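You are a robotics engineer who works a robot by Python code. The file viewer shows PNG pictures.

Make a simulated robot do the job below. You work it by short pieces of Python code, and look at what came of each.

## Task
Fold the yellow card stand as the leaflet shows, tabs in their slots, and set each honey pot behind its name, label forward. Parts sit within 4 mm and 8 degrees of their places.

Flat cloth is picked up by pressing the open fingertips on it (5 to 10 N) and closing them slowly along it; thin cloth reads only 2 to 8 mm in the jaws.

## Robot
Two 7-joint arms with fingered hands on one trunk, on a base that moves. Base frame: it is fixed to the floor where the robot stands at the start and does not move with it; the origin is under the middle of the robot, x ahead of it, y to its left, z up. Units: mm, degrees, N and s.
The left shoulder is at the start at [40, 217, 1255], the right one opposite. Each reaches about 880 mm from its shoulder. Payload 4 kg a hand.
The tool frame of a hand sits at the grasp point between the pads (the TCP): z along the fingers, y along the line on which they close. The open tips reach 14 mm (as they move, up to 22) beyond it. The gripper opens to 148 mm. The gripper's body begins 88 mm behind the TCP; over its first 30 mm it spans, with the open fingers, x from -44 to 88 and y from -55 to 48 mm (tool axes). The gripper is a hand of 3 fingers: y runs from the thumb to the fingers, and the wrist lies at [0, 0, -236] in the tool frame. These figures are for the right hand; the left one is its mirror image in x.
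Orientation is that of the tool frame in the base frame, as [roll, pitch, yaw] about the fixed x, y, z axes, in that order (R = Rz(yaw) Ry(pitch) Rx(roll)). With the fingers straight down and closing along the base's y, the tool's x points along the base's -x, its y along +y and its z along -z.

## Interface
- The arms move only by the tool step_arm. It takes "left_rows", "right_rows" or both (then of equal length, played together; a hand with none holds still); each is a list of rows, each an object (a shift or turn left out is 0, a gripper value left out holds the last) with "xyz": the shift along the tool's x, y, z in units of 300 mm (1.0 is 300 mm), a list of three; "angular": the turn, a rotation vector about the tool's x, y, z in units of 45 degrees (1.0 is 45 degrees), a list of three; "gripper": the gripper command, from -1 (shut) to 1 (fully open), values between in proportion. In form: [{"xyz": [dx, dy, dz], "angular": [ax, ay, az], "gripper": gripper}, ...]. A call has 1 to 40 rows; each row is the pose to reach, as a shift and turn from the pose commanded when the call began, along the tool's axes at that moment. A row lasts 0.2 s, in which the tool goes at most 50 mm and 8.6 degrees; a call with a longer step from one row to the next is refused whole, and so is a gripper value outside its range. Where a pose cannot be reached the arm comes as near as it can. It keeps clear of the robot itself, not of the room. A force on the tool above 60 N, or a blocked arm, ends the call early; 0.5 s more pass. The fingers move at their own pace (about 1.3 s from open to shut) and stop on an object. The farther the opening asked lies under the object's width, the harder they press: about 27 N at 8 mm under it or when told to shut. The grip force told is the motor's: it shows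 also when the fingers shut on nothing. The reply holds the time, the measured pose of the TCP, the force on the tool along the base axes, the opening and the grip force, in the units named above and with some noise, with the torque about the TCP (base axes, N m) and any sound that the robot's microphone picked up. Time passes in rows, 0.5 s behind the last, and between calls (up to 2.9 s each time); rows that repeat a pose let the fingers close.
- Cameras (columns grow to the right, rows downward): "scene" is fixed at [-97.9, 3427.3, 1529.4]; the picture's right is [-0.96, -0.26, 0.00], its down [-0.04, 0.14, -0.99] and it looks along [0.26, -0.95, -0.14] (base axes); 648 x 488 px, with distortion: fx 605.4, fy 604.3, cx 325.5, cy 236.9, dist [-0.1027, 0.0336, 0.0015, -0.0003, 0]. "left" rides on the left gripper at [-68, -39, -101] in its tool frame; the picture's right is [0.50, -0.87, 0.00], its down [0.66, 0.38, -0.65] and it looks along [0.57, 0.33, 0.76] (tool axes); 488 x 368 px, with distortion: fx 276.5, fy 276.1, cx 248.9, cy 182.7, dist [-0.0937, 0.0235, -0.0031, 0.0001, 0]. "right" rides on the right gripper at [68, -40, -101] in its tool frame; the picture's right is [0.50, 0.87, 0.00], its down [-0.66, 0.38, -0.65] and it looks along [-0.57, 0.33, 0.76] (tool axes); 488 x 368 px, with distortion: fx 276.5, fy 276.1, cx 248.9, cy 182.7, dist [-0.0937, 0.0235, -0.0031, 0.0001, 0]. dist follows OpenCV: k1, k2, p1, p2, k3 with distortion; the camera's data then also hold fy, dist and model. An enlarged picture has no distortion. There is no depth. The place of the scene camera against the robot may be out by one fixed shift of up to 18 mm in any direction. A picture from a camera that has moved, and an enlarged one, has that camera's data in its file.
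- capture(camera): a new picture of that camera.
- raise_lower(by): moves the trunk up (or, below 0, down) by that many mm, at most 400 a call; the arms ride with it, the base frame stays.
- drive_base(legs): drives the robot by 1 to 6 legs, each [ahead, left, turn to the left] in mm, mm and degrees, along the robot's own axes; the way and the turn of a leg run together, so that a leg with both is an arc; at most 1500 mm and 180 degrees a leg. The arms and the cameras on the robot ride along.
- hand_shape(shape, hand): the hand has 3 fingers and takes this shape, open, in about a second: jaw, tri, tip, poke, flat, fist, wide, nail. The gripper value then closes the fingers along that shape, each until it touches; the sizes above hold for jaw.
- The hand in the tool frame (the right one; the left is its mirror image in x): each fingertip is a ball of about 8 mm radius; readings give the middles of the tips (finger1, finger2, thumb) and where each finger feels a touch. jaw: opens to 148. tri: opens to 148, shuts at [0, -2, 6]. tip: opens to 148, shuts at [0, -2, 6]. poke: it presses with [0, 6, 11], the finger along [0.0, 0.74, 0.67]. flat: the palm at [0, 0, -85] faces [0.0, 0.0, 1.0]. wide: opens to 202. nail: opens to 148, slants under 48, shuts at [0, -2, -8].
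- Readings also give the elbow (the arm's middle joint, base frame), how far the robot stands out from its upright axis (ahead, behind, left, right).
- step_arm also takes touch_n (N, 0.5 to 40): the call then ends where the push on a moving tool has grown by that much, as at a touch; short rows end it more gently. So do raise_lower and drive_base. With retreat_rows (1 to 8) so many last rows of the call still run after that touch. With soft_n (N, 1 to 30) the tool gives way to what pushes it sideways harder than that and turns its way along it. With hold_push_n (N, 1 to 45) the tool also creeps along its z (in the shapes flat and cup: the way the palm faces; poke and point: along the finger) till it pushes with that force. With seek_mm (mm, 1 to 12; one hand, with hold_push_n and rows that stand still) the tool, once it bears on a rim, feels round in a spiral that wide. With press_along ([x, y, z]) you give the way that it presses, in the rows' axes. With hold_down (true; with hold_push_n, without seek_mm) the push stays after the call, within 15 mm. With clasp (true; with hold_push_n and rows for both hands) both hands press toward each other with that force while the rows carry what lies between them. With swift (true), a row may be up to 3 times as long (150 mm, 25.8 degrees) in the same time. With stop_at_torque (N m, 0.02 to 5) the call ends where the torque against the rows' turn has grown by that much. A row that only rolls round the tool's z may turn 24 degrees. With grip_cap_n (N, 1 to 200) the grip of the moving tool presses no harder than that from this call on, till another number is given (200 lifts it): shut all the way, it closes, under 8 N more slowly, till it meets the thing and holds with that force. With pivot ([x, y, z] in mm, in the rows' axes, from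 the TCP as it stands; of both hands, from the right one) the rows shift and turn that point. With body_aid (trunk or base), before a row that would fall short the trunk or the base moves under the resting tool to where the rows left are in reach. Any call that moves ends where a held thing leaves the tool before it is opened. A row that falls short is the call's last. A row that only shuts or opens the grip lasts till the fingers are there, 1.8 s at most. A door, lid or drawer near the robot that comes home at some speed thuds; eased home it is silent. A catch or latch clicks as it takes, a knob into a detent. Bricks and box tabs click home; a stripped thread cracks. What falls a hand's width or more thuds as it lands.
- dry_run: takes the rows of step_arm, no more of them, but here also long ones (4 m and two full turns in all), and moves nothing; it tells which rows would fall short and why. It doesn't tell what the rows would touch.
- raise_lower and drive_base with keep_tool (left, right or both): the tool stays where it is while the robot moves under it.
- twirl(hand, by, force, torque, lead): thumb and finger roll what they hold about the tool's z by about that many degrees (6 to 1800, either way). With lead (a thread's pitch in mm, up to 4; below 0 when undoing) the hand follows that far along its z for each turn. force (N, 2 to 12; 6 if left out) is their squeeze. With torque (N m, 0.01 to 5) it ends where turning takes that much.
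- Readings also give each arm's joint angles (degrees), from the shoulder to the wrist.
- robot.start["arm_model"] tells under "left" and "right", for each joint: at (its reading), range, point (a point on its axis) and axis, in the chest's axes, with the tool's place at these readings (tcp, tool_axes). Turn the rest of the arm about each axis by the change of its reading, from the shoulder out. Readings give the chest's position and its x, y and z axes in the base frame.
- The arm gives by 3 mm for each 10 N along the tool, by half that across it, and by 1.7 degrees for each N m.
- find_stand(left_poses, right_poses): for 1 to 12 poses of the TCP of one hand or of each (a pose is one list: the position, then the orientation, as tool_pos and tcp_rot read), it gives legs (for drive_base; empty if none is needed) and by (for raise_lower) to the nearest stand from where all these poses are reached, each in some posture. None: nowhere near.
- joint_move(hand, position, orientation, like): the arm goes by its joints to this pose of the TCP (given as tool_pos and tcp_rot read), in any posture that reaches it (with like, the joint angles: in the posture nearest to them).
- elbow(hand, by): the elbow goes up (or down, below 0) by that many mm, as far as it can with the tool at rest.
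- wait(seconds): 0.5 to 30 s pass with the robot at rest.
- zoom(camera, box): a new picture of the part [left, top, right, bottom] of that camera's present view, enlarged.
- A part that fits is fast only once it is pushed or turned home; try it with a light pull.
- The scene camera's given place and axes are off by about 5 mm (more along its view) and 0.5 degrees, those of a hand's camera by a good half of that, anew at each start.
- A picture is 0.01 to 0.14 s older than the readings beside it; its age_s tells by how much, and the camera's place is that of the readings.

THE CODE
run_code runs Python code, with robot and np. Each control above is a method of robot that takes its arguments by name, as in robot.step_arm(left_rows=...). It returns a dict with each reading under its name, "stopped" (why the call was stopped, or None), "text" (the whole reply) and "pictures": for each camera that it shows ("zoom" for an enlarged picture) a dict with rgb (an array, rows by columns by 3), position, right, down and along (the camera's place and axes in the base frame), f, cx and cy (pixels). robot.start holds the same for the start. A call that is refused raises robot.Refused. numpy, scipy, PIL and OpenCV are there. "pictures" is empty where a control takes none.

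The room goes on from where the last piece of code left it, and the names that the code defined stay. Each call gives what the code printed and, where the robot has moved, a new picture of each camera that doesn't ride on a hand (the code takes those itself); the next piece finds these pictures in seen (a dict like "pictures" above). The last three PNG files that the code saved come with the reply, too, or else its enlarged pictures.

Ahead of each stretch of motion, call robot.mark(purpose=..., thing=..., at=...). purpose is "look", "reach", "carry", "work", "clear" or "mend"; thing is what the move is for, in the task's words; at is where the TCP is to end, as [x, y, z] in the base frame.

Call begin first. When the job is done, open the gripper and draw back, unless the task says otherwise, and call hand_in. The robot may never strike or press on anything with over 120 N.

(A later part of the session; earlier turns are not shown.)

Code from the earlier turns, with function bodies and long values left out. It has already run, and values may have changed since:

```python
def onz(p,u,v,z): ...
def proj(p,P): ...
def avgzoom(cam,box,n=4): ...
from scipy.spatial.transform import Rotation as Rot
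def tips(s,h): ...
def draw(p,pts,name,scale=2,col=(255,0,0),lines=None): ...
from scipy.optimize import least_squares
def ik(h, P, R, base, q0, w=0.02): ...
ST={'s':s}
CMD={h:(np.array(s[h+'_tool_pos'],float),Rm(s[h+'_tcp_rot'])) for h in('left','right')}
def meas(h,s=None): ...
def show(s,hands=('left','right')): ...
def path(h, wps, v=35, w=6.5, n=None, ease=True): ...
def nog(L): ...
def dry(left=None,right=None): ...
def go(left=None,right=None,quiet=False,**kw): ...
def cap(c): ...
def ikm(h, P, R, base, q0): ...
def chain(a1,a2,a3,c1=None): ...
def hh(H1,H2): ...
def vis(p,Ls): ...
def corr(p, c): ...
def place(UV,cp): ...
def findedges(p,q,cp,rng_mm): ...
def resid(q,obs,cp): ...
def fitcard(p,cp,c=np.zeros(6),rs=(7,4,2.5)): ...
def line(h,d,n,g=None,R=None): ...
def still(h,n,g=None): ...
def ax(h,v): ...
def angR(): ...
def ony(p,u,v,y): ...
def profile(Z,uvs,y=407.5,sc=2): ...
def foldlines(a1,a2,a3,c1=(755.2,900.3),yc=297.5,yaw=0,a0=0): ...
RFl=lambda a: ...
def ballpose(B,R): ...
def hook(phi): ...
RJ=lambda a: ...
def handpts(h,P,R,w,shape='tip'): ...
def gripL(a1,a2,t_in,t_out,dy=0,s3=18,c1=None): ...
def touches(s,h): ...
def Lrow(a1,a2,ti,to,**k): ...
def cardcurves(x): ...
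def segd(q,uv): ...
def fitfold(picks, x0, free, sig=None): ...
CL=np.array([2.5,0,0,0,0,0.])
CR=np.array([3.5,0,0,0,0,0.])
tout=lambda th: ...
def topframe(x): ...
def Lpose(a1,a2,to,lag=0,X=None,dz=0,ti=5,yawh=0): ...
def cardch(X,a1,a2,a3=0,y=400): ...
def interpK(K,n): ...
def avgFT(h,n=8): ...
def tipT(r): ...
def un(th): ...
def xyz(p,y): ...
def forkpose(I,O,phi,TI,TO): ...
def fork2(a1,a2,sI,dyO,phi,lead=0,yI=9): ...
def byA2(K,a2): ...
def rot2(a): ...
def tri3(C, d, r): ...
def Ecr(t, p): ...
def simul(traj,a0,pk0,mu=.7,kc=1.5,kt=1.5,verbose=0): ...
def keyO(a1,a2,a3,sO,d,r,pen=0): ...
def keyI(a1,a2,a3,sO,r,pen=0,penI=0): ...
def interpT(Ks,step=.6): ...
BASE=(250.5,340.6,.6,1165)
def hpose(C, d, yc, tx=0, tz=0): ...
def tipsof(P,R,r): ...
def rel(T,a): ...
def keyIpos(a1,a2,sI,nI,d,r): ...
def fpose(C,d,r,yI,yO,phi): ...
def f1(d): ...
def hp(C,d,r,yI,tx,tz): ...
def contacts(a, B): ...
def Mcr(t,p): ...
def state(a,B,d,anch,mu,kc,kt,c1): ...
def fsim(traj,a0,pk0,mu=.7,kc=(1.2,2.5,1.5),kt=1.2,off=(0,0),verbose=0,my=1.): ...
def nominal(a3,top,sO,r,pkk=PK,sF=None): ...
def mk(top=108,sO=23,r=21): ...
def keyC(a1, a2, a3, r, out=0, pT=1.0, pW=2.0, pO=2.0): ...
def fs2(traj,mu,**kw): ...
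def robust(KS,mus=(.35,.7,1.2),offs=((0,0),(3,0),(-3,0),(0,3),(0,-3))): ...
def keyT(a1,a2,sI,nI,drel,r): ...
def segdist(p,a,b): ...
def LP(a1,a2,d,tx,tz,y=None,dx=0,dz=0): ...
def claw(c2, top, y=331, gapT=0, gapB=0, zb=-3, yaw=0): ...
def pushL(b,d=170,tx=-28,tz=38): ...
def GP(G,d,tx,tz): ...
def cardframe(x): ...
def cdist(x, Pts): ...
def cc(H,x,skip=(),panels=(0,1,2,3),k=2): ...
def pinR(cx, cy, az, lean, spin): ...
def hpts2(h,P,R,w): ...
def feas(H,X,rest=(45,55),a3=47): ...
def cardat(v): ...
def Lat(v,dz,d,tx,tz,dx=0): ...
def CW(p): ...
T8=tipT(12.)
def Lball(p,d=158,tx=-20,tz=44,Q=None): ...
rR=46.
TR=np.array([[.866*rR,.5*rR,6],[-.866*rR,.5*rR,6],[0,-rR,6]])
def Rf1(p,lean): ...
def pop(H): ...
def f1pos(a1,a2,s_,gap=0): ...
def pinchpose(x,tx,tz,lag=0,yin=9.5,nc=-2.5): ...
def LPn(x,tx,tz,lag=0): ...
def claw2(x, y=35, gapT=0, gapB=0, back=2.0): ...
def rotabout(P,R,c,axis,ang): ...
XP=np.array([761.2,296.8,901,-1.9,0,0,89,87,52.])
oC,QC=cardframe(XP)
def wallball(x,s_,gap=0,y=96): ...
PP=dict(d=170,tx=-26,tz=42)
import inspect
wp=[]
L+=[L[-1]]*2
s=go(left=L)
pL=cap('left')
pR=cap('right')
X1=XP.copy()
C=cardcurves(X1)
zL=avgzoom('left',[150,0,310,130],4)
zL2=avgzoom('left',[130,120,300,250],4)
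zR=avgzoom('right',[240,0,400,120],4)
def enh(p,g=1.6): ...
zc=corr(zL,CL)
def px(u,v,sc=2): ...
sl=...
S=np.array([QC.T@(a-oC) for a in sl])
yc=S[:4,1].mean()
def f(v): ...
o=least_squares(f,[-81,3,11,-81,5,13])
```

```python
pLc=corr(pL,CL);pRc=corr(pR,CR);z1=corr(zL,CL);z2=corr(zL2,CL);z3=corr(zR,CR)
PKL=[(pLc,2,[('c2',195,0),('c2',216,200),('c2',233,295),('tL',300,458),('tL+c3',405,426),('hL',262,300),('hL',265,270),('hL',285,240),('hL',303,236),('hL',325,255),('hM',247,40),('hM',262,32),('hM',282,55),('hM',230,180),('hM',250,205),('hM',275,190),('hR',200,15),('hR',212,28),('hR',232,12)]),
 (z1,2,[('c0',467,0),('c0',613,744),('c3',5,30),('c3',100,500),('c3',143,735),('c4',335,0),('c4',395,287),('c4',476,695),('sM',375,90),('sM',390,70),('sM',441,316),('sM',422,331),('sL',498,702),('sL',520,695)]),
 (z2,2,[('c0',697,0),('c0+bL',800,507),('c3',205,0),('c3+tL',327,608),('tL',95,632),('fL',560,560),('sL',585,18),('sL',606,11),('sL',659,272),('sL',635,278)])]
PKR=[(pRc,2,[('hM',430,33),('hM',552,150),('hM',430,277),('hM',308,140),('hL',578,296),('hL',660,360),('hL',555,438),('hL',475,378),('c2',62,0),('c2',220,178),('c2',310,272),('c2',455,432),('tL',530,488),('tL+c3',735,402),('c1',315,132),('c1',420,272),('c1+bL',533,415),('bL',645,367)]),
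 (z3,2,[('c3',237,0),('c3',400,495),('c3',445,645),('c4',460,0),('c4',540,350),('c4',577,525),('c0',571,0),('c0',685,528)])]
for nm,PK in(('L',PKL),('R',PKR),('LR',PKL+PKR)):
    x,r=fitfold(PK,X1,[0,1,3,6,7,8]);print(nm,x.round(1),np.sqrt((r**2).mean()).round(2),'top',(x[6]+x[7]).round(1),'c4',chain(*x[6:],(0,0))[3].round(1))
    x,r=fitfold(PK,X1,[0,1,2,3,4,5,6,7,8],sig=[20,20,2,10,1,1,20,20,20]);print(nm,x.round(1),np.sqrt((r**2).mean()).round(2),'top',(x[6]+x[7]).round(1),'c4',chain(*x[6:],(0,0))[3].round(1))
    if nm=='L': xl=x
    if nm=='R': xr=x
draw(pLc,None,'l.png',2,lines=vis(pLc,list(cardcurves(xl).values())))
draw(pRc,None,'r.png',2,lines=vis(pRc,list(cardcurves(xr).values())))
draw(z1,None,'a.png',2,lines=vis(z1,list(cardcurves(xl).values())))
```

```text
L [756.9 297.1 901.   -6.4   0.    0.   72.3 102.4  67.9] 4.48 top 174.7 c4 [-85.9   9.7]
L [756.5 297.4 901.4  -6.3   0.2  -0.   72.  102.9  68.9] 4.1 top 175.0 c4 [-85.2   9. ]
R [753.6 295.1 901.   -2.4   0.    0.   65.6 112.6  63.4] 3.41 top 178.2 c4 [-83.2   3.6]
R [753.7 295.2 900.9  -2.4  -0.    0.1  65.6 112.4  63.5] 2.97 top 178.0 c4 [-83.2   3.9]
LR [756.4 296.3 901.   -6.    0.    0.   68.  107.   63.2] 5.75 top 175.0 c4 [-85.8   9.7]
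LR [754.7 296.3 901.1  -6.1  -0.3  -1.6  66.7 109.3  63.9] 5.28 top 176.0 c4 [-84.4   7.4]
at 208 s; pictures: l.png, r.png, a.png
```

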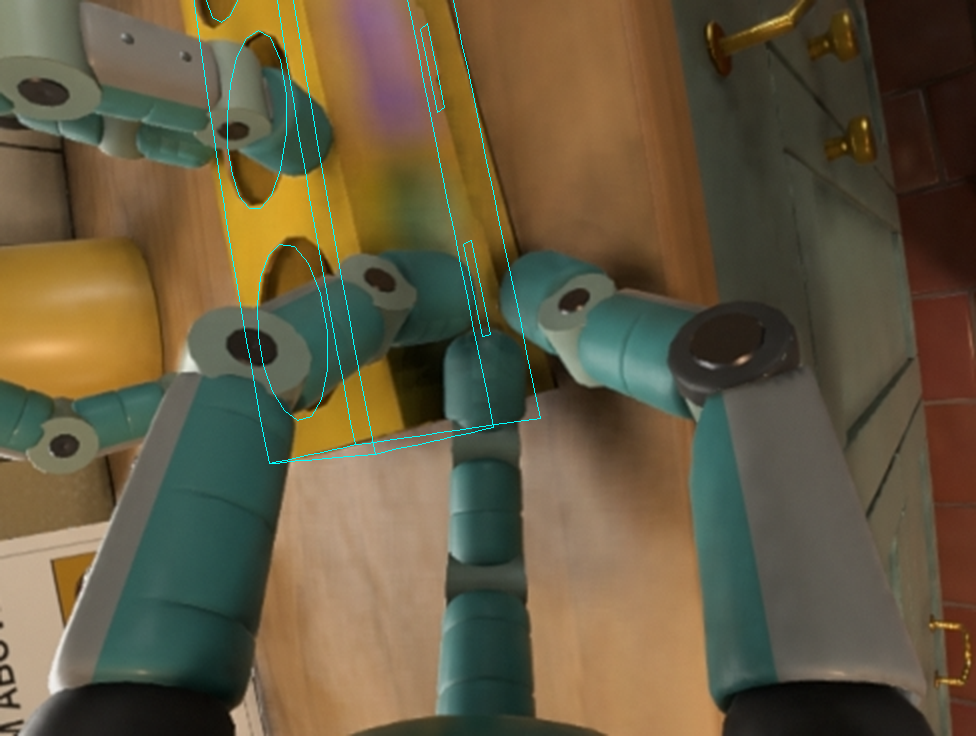

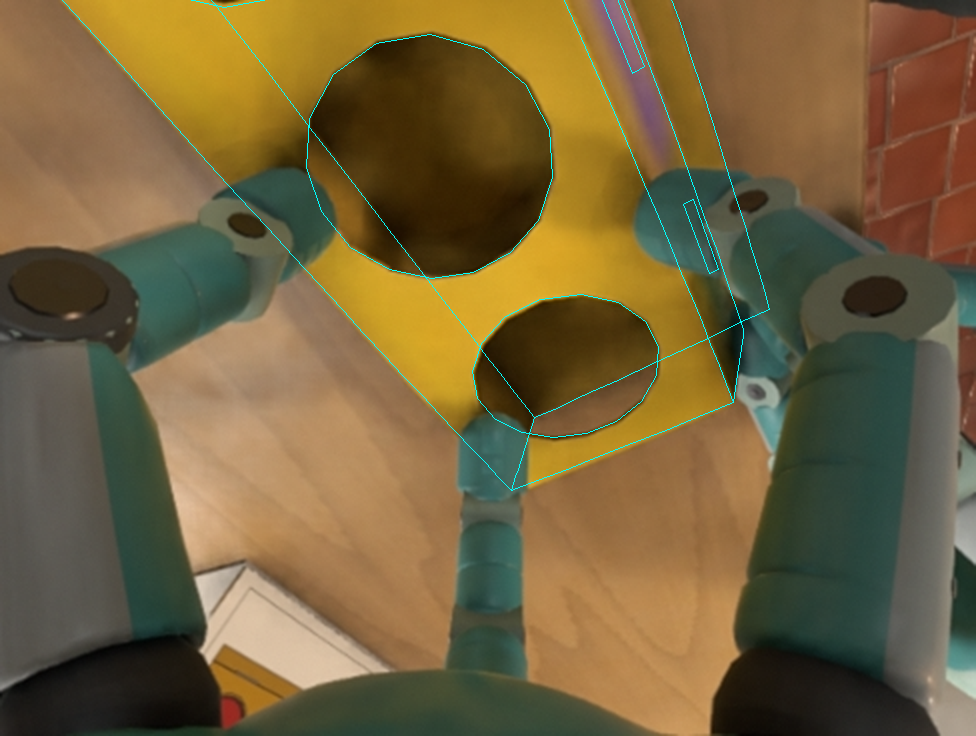

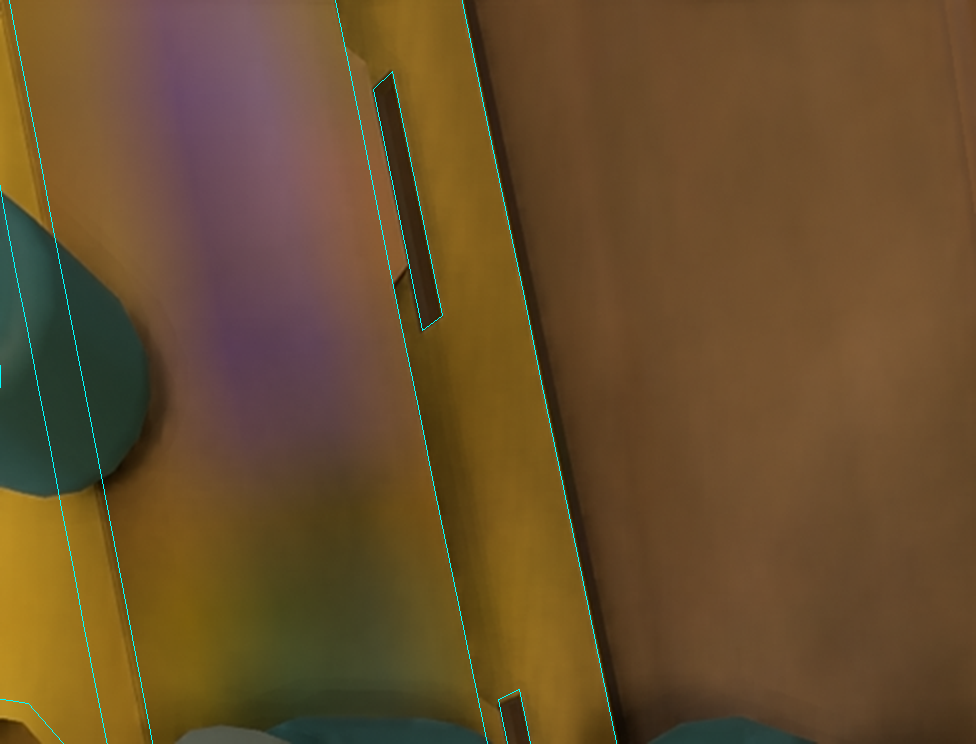

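```python
pL2=cap('left');pR2=cap('right')
draw(enh(pL2,1.3),None,'l.png',2);draw(pR2,None,'r.png',2)
print(pL['position'],pL2['position'],zL['position'],zL2['position'])
for p in(pL2,zL,zL2): print({k:p[k] for k in p if k!='rgb'})
print(np.abs(pL2['rgb'].astype(int)-pL['rgb']).mean(),np.abs(pR2['rgb'].astype(int)-pR['rgb']).mean())
```

```text
[ 579.5  417.5 1020. ] [ 579.8  417.6 1019. ] [ 579.8  417.6 1019. ] [ 579.8  417.6 1019. ]
{'position': array([ 579.8,  417.6, 1019. ]), 'right': array([-0.69,  0.28, -0.67]), 'down': array([0.29, 0.95, 0.11]), 'along': array([ 0.67, -0.12, -0.73]), 'f': 276.5, 'cx': 248.9, 'cy': 182.7, 'fy': 276.1, 'dist': array([-0.09,  0.02, -0.  ,  0.  ,  0.  ]), 'model': 'radial', 'age_s': 0.012}
{'position': array([ 579.8,  417.6, 1019. ]), 'right': array([-0.69,  0.28, -0.67]), 'down': array([0.29, 0.95, 0.11]), 'along': array([ 0.67, -0.12, -0.73]), 'f': 745.5, 'cx': 297.8, 'cy': 515.0, 'age_s': 0.012}
{'position': array([ 579.8,  417.6, 1019. ]), 'right': array([-0.69,  0.28, -0.67]), 'down': array([0.29, 0.95, 0.11]), 'along': array([ 0.67, -0.12, -0.73]), 'f': 773.4, 'cx': 342.1, 'cy': 178.5, 'age_s': 0.012}
5.023927521382752 5.952551452245189
at 208 s; pictures: l.png, r.png
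```

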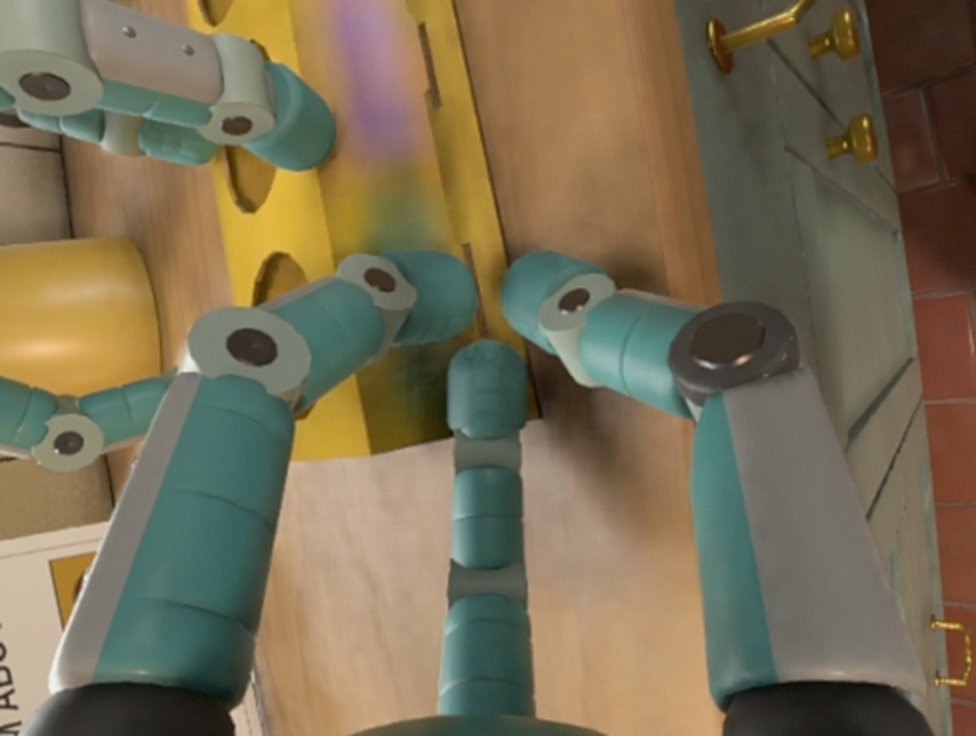

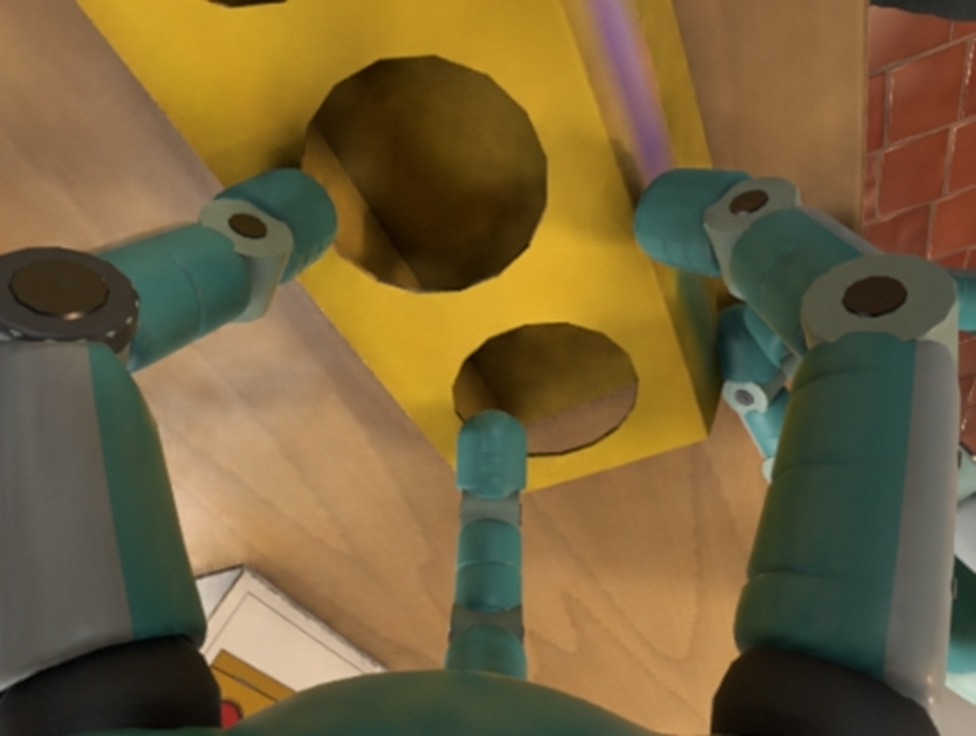

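```python
pLc=corr(pL2,CL);pRc=corr(pR2,CR)
PKL=[(pLc,2,[('c2',191,0),('c2',211,195),('c2',228,310),('tL',295,462),('hL',255,300),('hL',260,265),('hL',275,253),('hL',298,265),('hM',247,38),('hM',228,170),('hM',245,212),('hM',268,195),('hM',274,172),('hR',200,10),('hR',213,26),('hR',228,10)])]+PKL[1:]
PKR=[(pRc,2,[('hM',432,56),('hM',548,180),('hM',430,293),('hM',303,160),('hL',560,323),('hL',638,385),('hL',545,455),('hL',454,395),('c2',76,0),('c2',222,187),('c2',300,285),('c2',452,465),('tL',528,492),('tL+c3',707,437),('c1',318,128),('c1',418,287),('bL',635,378),('bL',530,425),('hR',250,6)])]+PKR[1:]
X2=np.array([756,297,901,-6,0,0,68,107,68.])
for nm,PK in(('L',PKL),('R',PKR),('LR',PKL+PKR)):
    x,r=fitfold(PK,X2,[0,1,3,6,7,8]);print(nm,x.round(1),np.sqrt((r**2).mean()).round(2),'top',(x[6]+x[7]).round(1),'c4',chain(*x[6:],(0,0))[3].round(1))
    x,r=fitfold(PK,X2,[0,1,2,3,4,5,6,7,8],sig=[20,20,2,10,1,1,20,20,20]);print(nm,x.round(1),np.sqrt((r**2).mean()).round(2),'top',(x[6]+x[7]).round(1),'c4',chain(*x[6:],(0,0))[3].round(1))
    if nm=='L': xl=x
    if nm=='R': xr=x
    if nm=='LR': xb=x
draw(pLc,None,'l.png',2,lines=vis(pLc,list(cardcurves(xl).values())))
draw(pRc,None,'r.png',2,lines=vis(pRc,list(cardcurves(xr).values())))
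draw(z1,None,'a.png',2,lines=vis(z1,list(cardcurves(xl).values())))
print(ST['s']['text'])
```

```text
L [757.2 297.4 901.   -6.3   0.    0.   69.5 105.   59.4] 1.54 top 174.5 c4 [-88.6  12.1]
L [755.9 297.1 903.6  -6.8  -0.2   1.2  64.  111.1  57.2] 0.92 top 175.0 c4 [-86.5  10.7]
R [753.7 294.9 901.   -7.2   0.    0.   61.5 111.7  62.6] 1.59 top 173.2 c4 [-83.3  11.3]
R [753.3 294.6 903.7  -7.2  -0.5   1.5  59.2 114.7  60.7] 0.76 top 173.9 c4 [-82.9  10.1]
LR [756.  295.8 901.   -7.1   0.    0.   65.3 109.4  60.6] 2.14 top 174.8 c4 [-85.7  10.3]
LR [754.2 295.9 903.4  -7.5  -0.8   0.1  61.8 113.7  60. ] 1.58 top 175.5 c4 [-84.    8.3]
time: 206.8
left_tool_pos: [663.1, 395.6, 927.3]
left_tcp_rot: [148.6, 42.9, 72.3]
left_wrist_force: [-2.7, 0.3, 2.7]
left_mean force: [-3.44, 1.34, 2.23]
left_moment: [0.0, 0.01, 0.03]
left_grip_width: 7.9
left_grasp_force: 0.0
left_shape: tip
left_fingertips: [[-10.2, 5.7, 6.4], [8.8, 6.5, 5.9], [-0.6, -12.4, 6.4]]
left_touch: [-, [21.1, 16.6, 1.6], -]
left_joint angles: [46.8, 48.0, -56.0, 135.4, -137.8, 67.9, -127.5]
left_elbow: [486.7, 813.2, 996.8]
right_tool_pos: [737.5, 329.9, 951.0]
right_tcp_rot: [177.4, -3.3, -152.4]
right_wrist_force: [2.1, 0.5, 4.5]
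right_mean force: [2.44, -0.34, 5.66]
right_moment: [0.05, -0.17, -0.05]
right_grip_width: 75.8
right_grasp_force: 0.1
right_shape: jaw
right_fingertips: [[40.3, 22.4, 6.4], [-40.1, 24.6, 5.8], [0.3, -45.6, 5.8]]
right_touch: [-, [-42.7, 20.4, 15.1], [-5.1, -49.2, 13.5]]
right_joint angles: [98.5, 14.1, -98.5, 89.6, -109.0, 101.3, 105.4]
right_elbow: [650.6, 67.0, 1216.9]
left joints allow a turn about the tool's z of: [110.0, -350.0]
trunk travel left (down, up): [-338.0, 168.0]
robot x, y, heading: [250.4, 340.5, 0.5]
stands out: [565.0, 276.0, 548.0, 340.0]
chest position: [252.4, 342.0, 1164.6]
chest axes: [[1.0, 0.0077, -0.0036], [-0.0077, 1.0, -0.001], [0.0036, 0.001, 1.0]]
at 208 s; pictures: l.png, r.png, a.png
```

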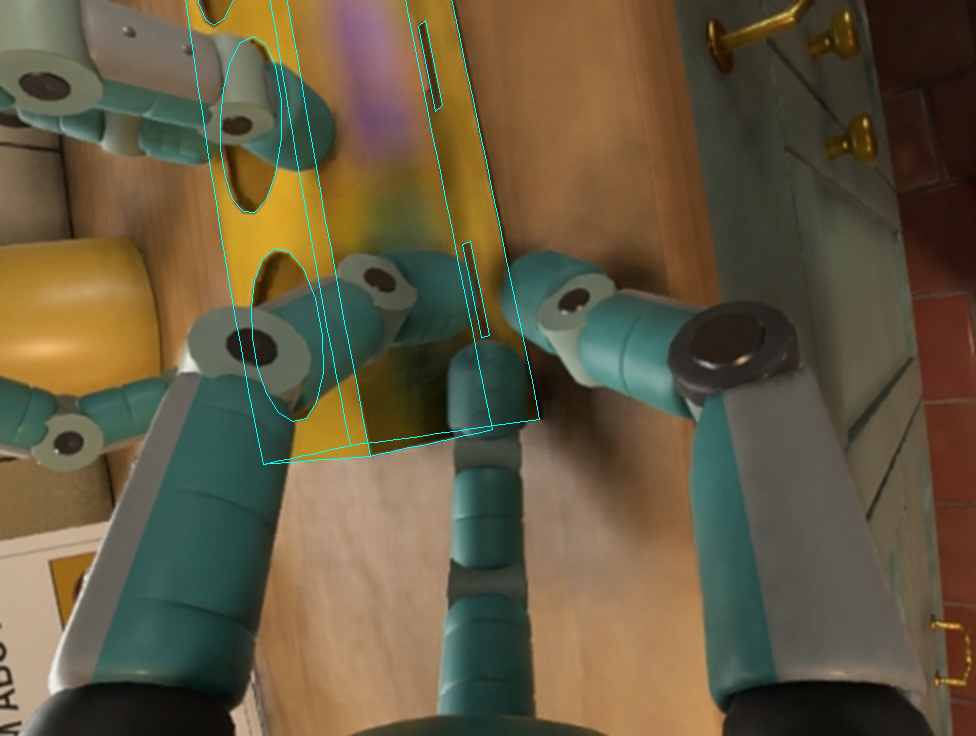

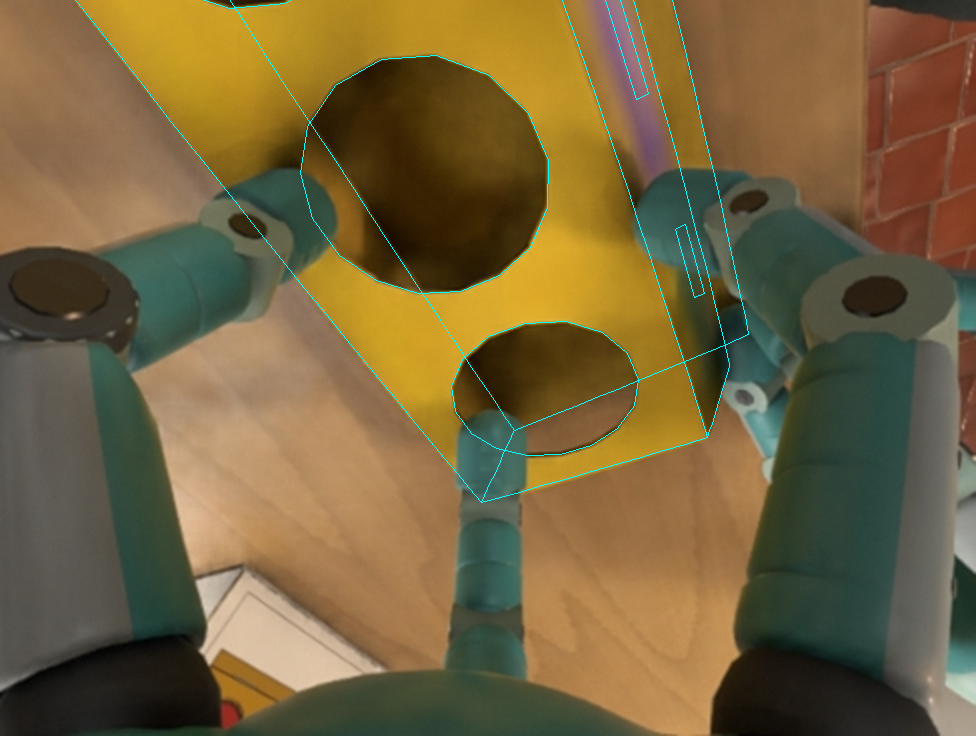

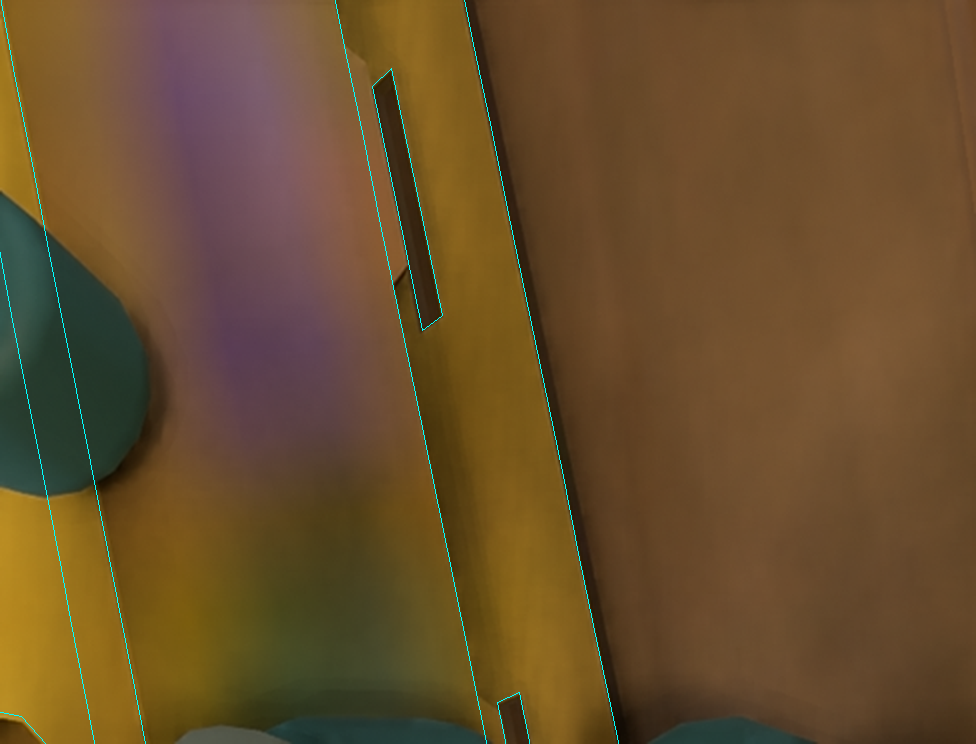

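```python
s=robot.wait(seconds=0.5);ST['s']=s;show(s)
X3=np.array([756.0,297.0,901.,-6.8,0,0,64,111,58.5])
oC,QC=cardframe(X3)
loc=lambda p:(QC.T@(np.array(p)-oC)).round(1)
for h in('left','right'):
    print(h,[loc(t) for t in tips(s,h)],[None if t is None else loc(t) for t in touches(s,h)])
    print('  cmd-meas',(CMD[h][0]-meas(h)[0]).round(1),np.degrees(Rot.from_matrix(meas(h)[1].T@CMD[h][1]).as_rotvec()).round(1))
print(chain(*X3[6:],(0,0)).round(1))
print(cc(handpts('left',*meas('left'),8),X3,k=4));print(cc(handpts('right',*meas('right'),76),X3,k=4))
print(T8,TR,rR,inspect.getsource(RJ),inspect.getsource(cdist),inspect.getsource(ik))
```

```text
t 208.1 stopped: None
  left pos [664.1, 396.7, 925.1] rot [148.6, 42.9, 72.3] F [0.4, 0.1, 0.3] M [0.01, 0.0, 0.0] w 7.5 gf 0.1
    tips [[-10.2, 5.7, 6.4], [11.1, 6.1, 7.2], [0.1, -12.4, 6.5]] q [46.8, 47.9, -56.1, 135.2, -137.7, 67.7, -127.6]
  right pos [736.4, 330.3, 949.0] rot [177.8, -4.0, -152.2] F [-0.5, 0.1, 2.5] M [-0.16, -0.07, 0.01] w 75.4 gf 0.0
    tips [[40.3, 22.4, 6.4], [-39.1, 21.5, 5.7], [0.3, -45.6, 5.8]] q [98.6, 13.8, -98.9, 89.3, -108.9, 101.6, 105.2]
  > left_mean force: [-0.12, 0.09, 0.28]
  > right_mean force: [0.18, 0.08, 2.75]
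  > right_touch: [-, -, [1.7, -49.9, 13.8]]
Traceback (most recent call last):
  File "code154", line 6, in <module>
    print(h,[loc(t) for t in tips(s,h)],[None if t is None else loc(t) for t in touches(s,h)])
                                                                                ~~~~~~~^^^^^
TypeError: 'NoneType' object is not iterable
at 208 s; pictures: scene
```

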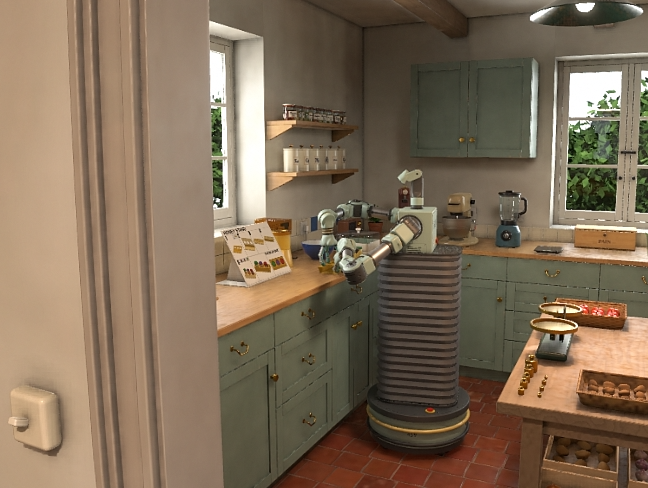

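```python
def tch(s,h):
    T=touches(s,h)
    return None if T is None else [None if t is None else loc(t) for t in T]
def rep(s):
    for h in('left','right'):
        print(h,[loc(t) for t in tips(s,h)],'touch',tch(s,h))
        print('  cmd-meas',(CMD[h][0]-meas(h,s)[0]).round(1),np.degrees(Rot.from_matrix(meas(h,s)[1].T@CMD[h][1]).as_rotvec()).round(1))
rep(s)
print(chain(*X3[6:],(0,0)).round(1))
print(cc(handpts('left',*meas('left'),8),X3,k=4));print(cc(handpts('right',*meas('right'),76),X3,k=4))
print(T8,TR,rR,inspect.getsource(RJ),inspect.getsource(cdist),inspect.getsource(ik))
```

```text
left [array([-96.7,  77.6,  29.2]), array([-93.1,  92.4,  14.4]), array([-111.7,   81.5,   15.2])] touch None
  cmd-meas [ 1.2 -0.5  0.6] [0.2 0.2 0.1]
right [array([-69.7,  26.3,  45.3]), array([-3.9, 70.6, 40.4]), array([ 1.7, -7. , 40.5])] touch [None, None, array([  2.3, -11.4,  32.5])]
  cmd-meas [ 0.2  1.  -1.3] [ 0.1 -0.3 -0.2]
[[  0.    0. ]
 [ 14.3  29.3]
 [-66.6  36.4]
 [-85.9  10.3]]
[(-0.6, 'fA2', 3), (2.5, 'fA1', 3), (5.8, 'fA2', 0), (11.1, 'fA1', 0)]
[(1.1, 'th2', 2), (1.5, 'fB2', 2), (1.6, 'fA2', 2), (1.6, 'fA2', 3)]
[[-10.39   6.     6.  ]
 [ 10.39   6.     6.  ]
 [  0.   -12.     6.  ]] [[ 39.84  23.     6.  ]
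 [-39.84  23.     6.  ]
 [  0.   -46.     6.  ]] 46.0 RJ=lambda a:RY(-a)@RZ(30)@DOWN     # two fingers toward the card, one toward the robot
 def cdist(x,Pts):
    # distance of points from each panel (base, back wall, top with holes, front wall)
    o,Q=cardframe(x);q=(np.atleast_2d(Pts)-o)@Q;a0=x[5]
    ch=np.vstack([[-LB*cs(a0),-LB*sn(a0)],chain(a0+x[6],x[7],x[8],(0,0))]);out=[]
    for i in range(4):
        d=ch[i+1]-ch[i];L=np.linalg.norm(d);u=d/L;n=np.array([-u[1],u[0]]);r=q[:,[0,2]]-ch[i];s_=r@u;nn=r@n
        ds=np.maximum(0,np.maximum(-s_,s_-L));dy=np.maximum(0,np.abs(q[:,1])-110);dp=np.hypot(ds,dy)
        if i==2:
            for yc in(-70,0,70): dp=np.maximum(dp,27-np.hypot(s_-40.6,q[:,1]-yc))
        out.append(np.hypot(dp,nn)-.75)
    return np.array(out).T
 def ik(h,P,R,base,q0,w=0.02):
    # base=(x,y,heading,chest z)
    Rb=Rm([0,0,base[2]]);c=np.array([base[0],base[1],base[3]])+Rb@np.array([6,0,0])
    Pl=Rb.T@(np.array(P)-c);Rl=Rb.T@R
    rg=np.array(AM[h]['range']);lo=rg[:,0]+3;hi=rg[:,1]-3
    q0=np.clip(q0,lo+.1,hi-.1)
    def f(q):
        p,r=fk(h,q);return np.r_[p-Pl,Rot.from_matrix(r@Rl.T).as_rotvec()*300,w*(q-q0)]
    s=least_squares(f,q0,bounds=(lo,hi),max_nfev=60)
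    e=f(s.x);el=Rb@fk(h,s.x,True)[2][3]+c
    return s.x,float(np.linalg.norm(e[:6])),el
at 208 s; pictures: none, as the robot has not moved
```

```python
XF=X3.copy();XF[6:]=[90,87,93]
q0=np.array(s['left_joint angles'],float)
res=[]
for d in(150,156,162,168):
  for tx in(-14,-20,-26,-32):
    for tz in(36,42,48):
        P,R,_=Lball(CW([-90.5,82,8.6]),d,tx,tz);H=handpts('left',P,R,8)
        nm=np.array(H[0]);D=cdist(XF,H[1])-H[2][:,None];zz=H[1][:,2]-H[2]-900
        g=lambda pre,A:round(float(min(A[[n.startswith(pre) for n in nm]])),1)
        q,e,el=ikm('left',P,R,BASE,q0)
        res.append((d,tx,tz,'wall A2',g('fA2',D[:,3]),'A1',g('fA1',D[:,3]),'B',g('fB',D[:,2:].min(1)),'tab th',g('th',zz),'A1',g('fA1',zz),'A0',g('fA0',zz),'j4',round(q[3]),'e',round(e,1)))
for r in res:
    if r[8]>0.5 and r[10]>0: print(*r)
```

```text
162 -14 36 wall A2 -5.1 A1 -6.6 B 1.7 tab th 4.8 A1 2.3 A0 8.5 j4 122 e 0.0
162 -14 42 wall A2 -5.3 A1 -7.3 B 1.4 tab th 4.4 A1 4.5 A0 14.2 j4 123 e 0.0
162 -14 48 wall A2 -5.6 A1 -8.2 B 1.0 tab th 3.9 A1 6.6 A0 19.7 j4 123 e 0.0
162 -20 36 wall A2 -3.1 A1 -4.1 B 1.7 tab th 4.3 A1 2.2 A0 8.3 j4 126 e 0.0
162 -20 42 wall A2 -3.4 A1 -4.7 B 1.3 tab th 3.8 A1 4.4 A0 14.0 j4 127 e 0.0
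162 -20 48 wall A2 -3.9 A1 -5.7 B 1.0 tab th 3.3 A1 6.6 A0 19.6 j4 127 e 0.0
162 -26 36 wall A2 -1.0 A1 -2.0 B 1.1 tab th 3.8 A1 2.1 A0 7.9 j4 130 e 0.0
162 -26 42 wall A2 -1.4 A1 -2.4 B 0.9 tab th 3.2 A1 4.3 A0 13.6 j4 131 e 0.0
162 -26 48 wall A2 -2.0 A1 -3.1 B 0.7 tab th 2.7 A1 6.5 A0 19.3 j4 130 e 0.0
168 -14 36 wall A2 -6.1 A1 -8.0 B 4.5 tab th 2.9 A1 3.2 A0 10.7 j4 122 e 0.0
168 -14 42 wall A2 -6.4 A1 -8.8 B 4.3 tab th 2.6 A1 5.3 A0 16.2 j4 123 e 0.0
168 -14 48 wall A2 -6.7 A1 -9.8 B 4.0 tab th 2.4 A1 7.3 A0 21.5 j4 124 e 0.0
168 -20 36 wall A2 -4.1 A1 -5.5 B 3.9 tab th 2.4 A1 3.2 A0 10.6 j4 126 e 0.0
168 -20 42 wall A2 -4.5 A1 -6.3 B 3.7 tab th 2.0 A1 5.3 A0 16.2 j4 127 e 0.0
168 -20 48 wall A2 -4.9 A1 -7.3 B 3.6 tab th 1.7 A1 7.4 A0 21.6 j4 127 e 0.0
168 -26 36 wall A2 -2.1 A1 -3.1 B 3.2 tab th 1.9 A1 3.0 A0 10.2 j4 130 e 0.0
168 -26 42 wall A2 -2.5 A1 -3.6 B 3.0 tab th 1.4 A1 5.2 A0 15.8 j4 131 e 0.0
168 -26 48 wall A2 -3.1 A1 -4.6 B 2.9 tab th 1.1 A1 7.3 A0 21.3 j4 131 e 0.0
168 -32 36 wall A2 -0.7 A1 -0.9 B 2.6 tab th 1.4 A1 2.8 A0 9.4 j4 134 e 0.0
168 -32 42 wall A2 -0.8 A1 -1.4 B 2.3 tab th 0.9 A1 4.9 A0 15.1 j4 134 e 0.0
168 -32 48 wall A2 -1.1 A1 -2.1 B 2.1 tab th 0.5 A1 7.1 A0 20.7 j4 134 e 0.0
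at 208 s; pictures: none, as the robot has not moved
```

```python
def tabfit(zc,slot,tab,zs=901.7,show_=True):
    # slot: far-back, far-front, near-front, near-back; tab: tip far, tip near, root far, root near (picture at scale 2)
    S=np.array([onz(zc,*px(*a),zs) for a in slot]);c=S.mean(0);ey=(S[2]+S[3]-S[0]-S[1]);ey/=np.linalg.norm(ey);ey=QC[:,1];ex=np.array([ey[1],-ey[0],0])
    def f(v):
        x,z,hw,xr,zr,hr=v
        P=[c+ex*x-ey*hw+[0,0,z],c+ex*x+ey*hw+[0,0,z],c+ex*xr-ey*hr+[0,0,zr],c+ex*xr+ey*hr+[0,0,zr]]
        return (proj(zc,np.array(P))-np.array([px(*a) for a in tab])).ravel()
    o=least_squares(f,[0,3,11,0,5,13])
    if show_: print('slot',[loc(a) for a in S],'tab tip x,z,hw / root',o.x.round(1),o.fun.round(1))
    return o.x
tabfit(z1,[(375,90),(390,70),(441,316),(422,331)],[(365,63),(408,265),(345,45),(395,287)])
print([loc(onz(z1,*px(*a),901.7)) for a in[(467,0),(613,744)]],[loc(onz(z2,*px(*a),901.7)) for a in[(697,0),(800,507),(585,18),(606,11),(659,272),(635,278)]])
```

```text
slot [array([-79.4, -13.7,   0.7]), array([-82.2, -14.2,   0.7]), array([-82.4,  13.9,   0.7]), array([-79.1,  13.9,   0.7])] tab tip x,z,hw / root [-3.9  6.  11.1 -2.8  7.3 13.3] [ 0.6 -0.1 -0.6  0.1  0.4 -0.1 -0.4  0.1]
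[array([-94.9, -13.7,   0.7]), array([-94.2,  65.3,   0.7])] [array([-95. ,  59.5,   0.7]), array([-95. , 110. ,   0.7]), array([-79.6,  56.2,   0.7]), array([-82.8,  56.5,   0.7]), array([-82.8,  84.1,   0.7]), array([-79.3,  84. ,   0.7])]
at 208 s; pictures: none, as the robot has not moved
```

```python
PP=dict(d=162,tx=-32,tz=40)
Lb=lambda p:Lball(CW(p),**PP)[:2]+(None,)
wl=[Lb([-93,87,12.5]),Lb([-90.3,84,10]),Lb([-90,84,8.5]),Lb([-90,84,5.5])]
L=nog(path('left',wl,v=3,n=8));L+=[L[-1]]*2
P0,R0=CMD['right'];cB=P0+R0@TR[2]
Rr=[rotabout(P0,R0,cB,-QC[:,1],a)+(None,) for a in(0.5,1.2,2.0,2.5,2.5,2.5,2.5,2.5,2.5,2.5)]
print([loc(Rr[-1][0]+Rr[-1][1]@t) for t in TR],[loc(P0+R0@t) for t in TR])
print(hh(handpts('left',*wl[-1][:2],8),handpts('right',*Rr[-1][:2],76)))
t=dry(left=L,right=Rr)
if 'every row' in t:
    robot.mark(purpose='work',thing='base lip and top of the card stand',at=[float(a) for a in wl[-1][0]])
    s=go(left=L,right=Rr);rep(s)
    pL=cap('left');pR=cap('right');zL=avgzoom('left',[150,0,330,135],3)
    draw(enh(pL,1.3),None,'l.png',2);draw(pR,None,'r.png',2);draw(enh(zL,1.3),None,'a.png',2)
```

```text
[array([-69.7,  27.9,  41. ]), array([-4.2, 73.3, 38.8]), array([ 2.3, -6.1, 39.1])] [array([-69.5,  27.9,  44.1]), array([-4.2, 73.3, 39.1]), array([ 2.3, -6.1, 39.1])]
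(32.6, 'fB2', 'fA2')
every row is in reach
left fingertips at the last pose, as now bent (base frame): [[673.0, 379.0, 922.0], [676.0, 392.0, 906.0], [657.0, 382.0, 909.0]]
right fingertips at the last pose, as now bent (base frame): [[689.0, 331.0, 944.0], [759.0, 368.0, 941.0], [757.0, 289.0, 941.0]]
t 210.8 stopped: None
  left pos [666.2, 388.6, 918.1] rot [151.3, 48.8, 79.3] F [-0.9, 1.2, 5.0] M [0.09, -0.07, 0.04] w 8.4 gf 0.0
    tips [[-10.2, 5.7, 6.4], [7.4, 6.7, 4.5], [0.4, -13.1, 6.1]] q [41.4, 46.6, -53.6, 135.0, -141.1, 64.7, -120.7]
  right pos [736.8, 328.8, 947.8] rot [179.4, -2.0, -152.2] F [0.6, -0.7, 1.7] M [-0.08, 0.0, 0.03] w 76.5 gf 0.1
    tips [[40.3, 22.4, 6.4], [-38.9, 23.4, 5.3], [-0.1, -47.3, 6.1]] q [98.8, 14.1, -99.1, 91.8, -110.9, 100.6, 107.9]
  > left_mean force: [-0.56, 1.29, 3.94]
  > left_touch: [-, [28.3, 12.7, -3.1], -]
  > right_mean force: [0.44, -0.4, 2.04]
  > right_touch: [[35.2, 19.6, 9.7], -, [4.8, -51.2, 13.4]]
  > left joints allow a turn about the tool's z of: [110.0, -340.0]
  > right joints allow a turn about the tool's z of: [90.0, -280.0]
left [array([-92.6,  70.9,  22.9]), array([-91.7,  84.1,  11.1]), array([-109.1,   72.4,    9.1])] touch [None, array([-88.6, 104.8,   1.6]), None]
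  cmd-meas [ 1.5 -1.  -2.2] [ 0.2  0.1 -0.3]
right [array([-68.9,  24.8,  42. ]), array([-4.3, 70.6, 40.4]), array([ 3.9, -9.7, 40.2])] touch [array([-63.3,  25.4,  38.5]), None, array([  1.8, -15.7,  33. ])]
  cmd-meas [-0.6  2.5 -1.2] [-0.1 -0.4 -0.2]
at 211 s; pictures: scene, l.png, r.png, a.png
```

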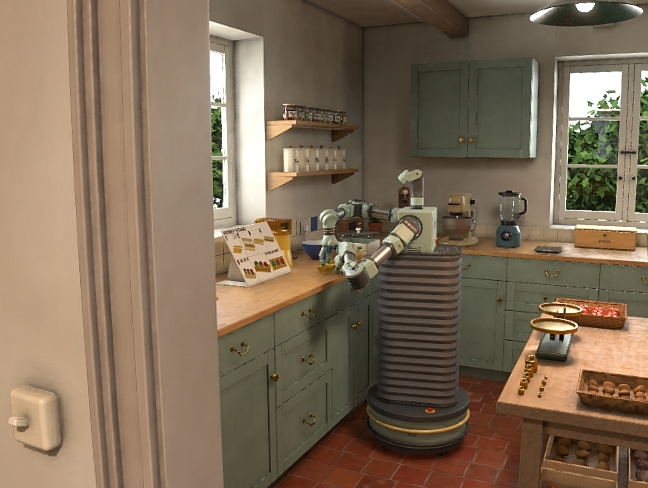

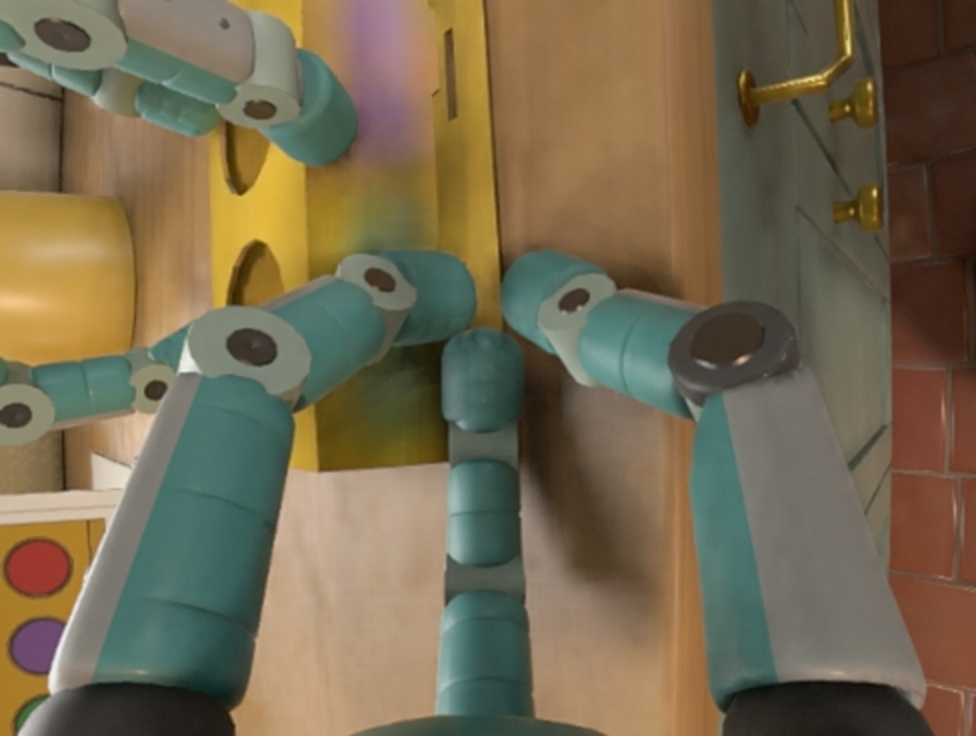

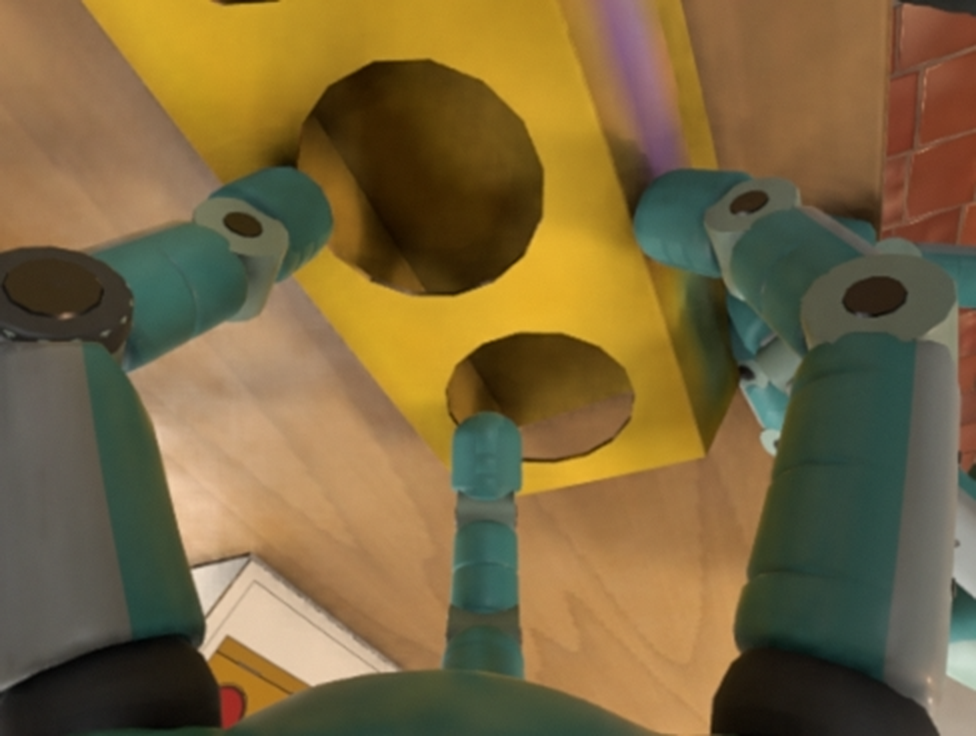

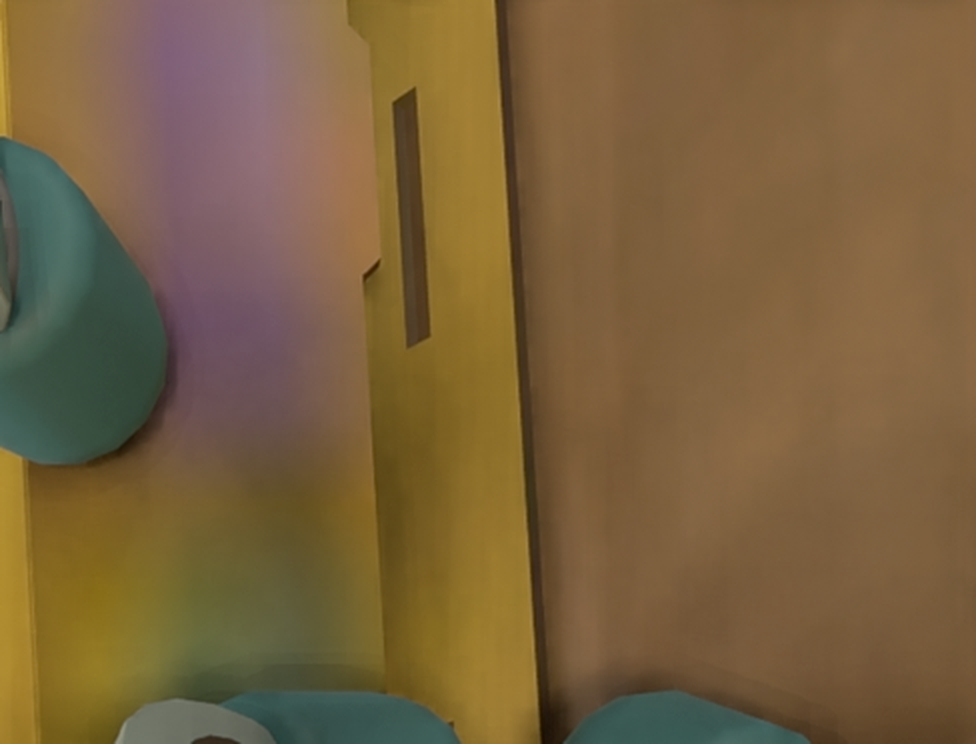

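```python
pL=cap('left');pR=cap('right');zL=avgzoom('left',[150,0,330,135],3);zL2=avgzoom('left',[90,110,290,260],3)
draw(enh(zL2,1.5),None,'b.png',2);draw(pR,None,'r.png',2);draw(enh(zL,1.3),None,'a.png',2)
```

```text
at 211 s; pictures: b.png, r.png, a.png
```

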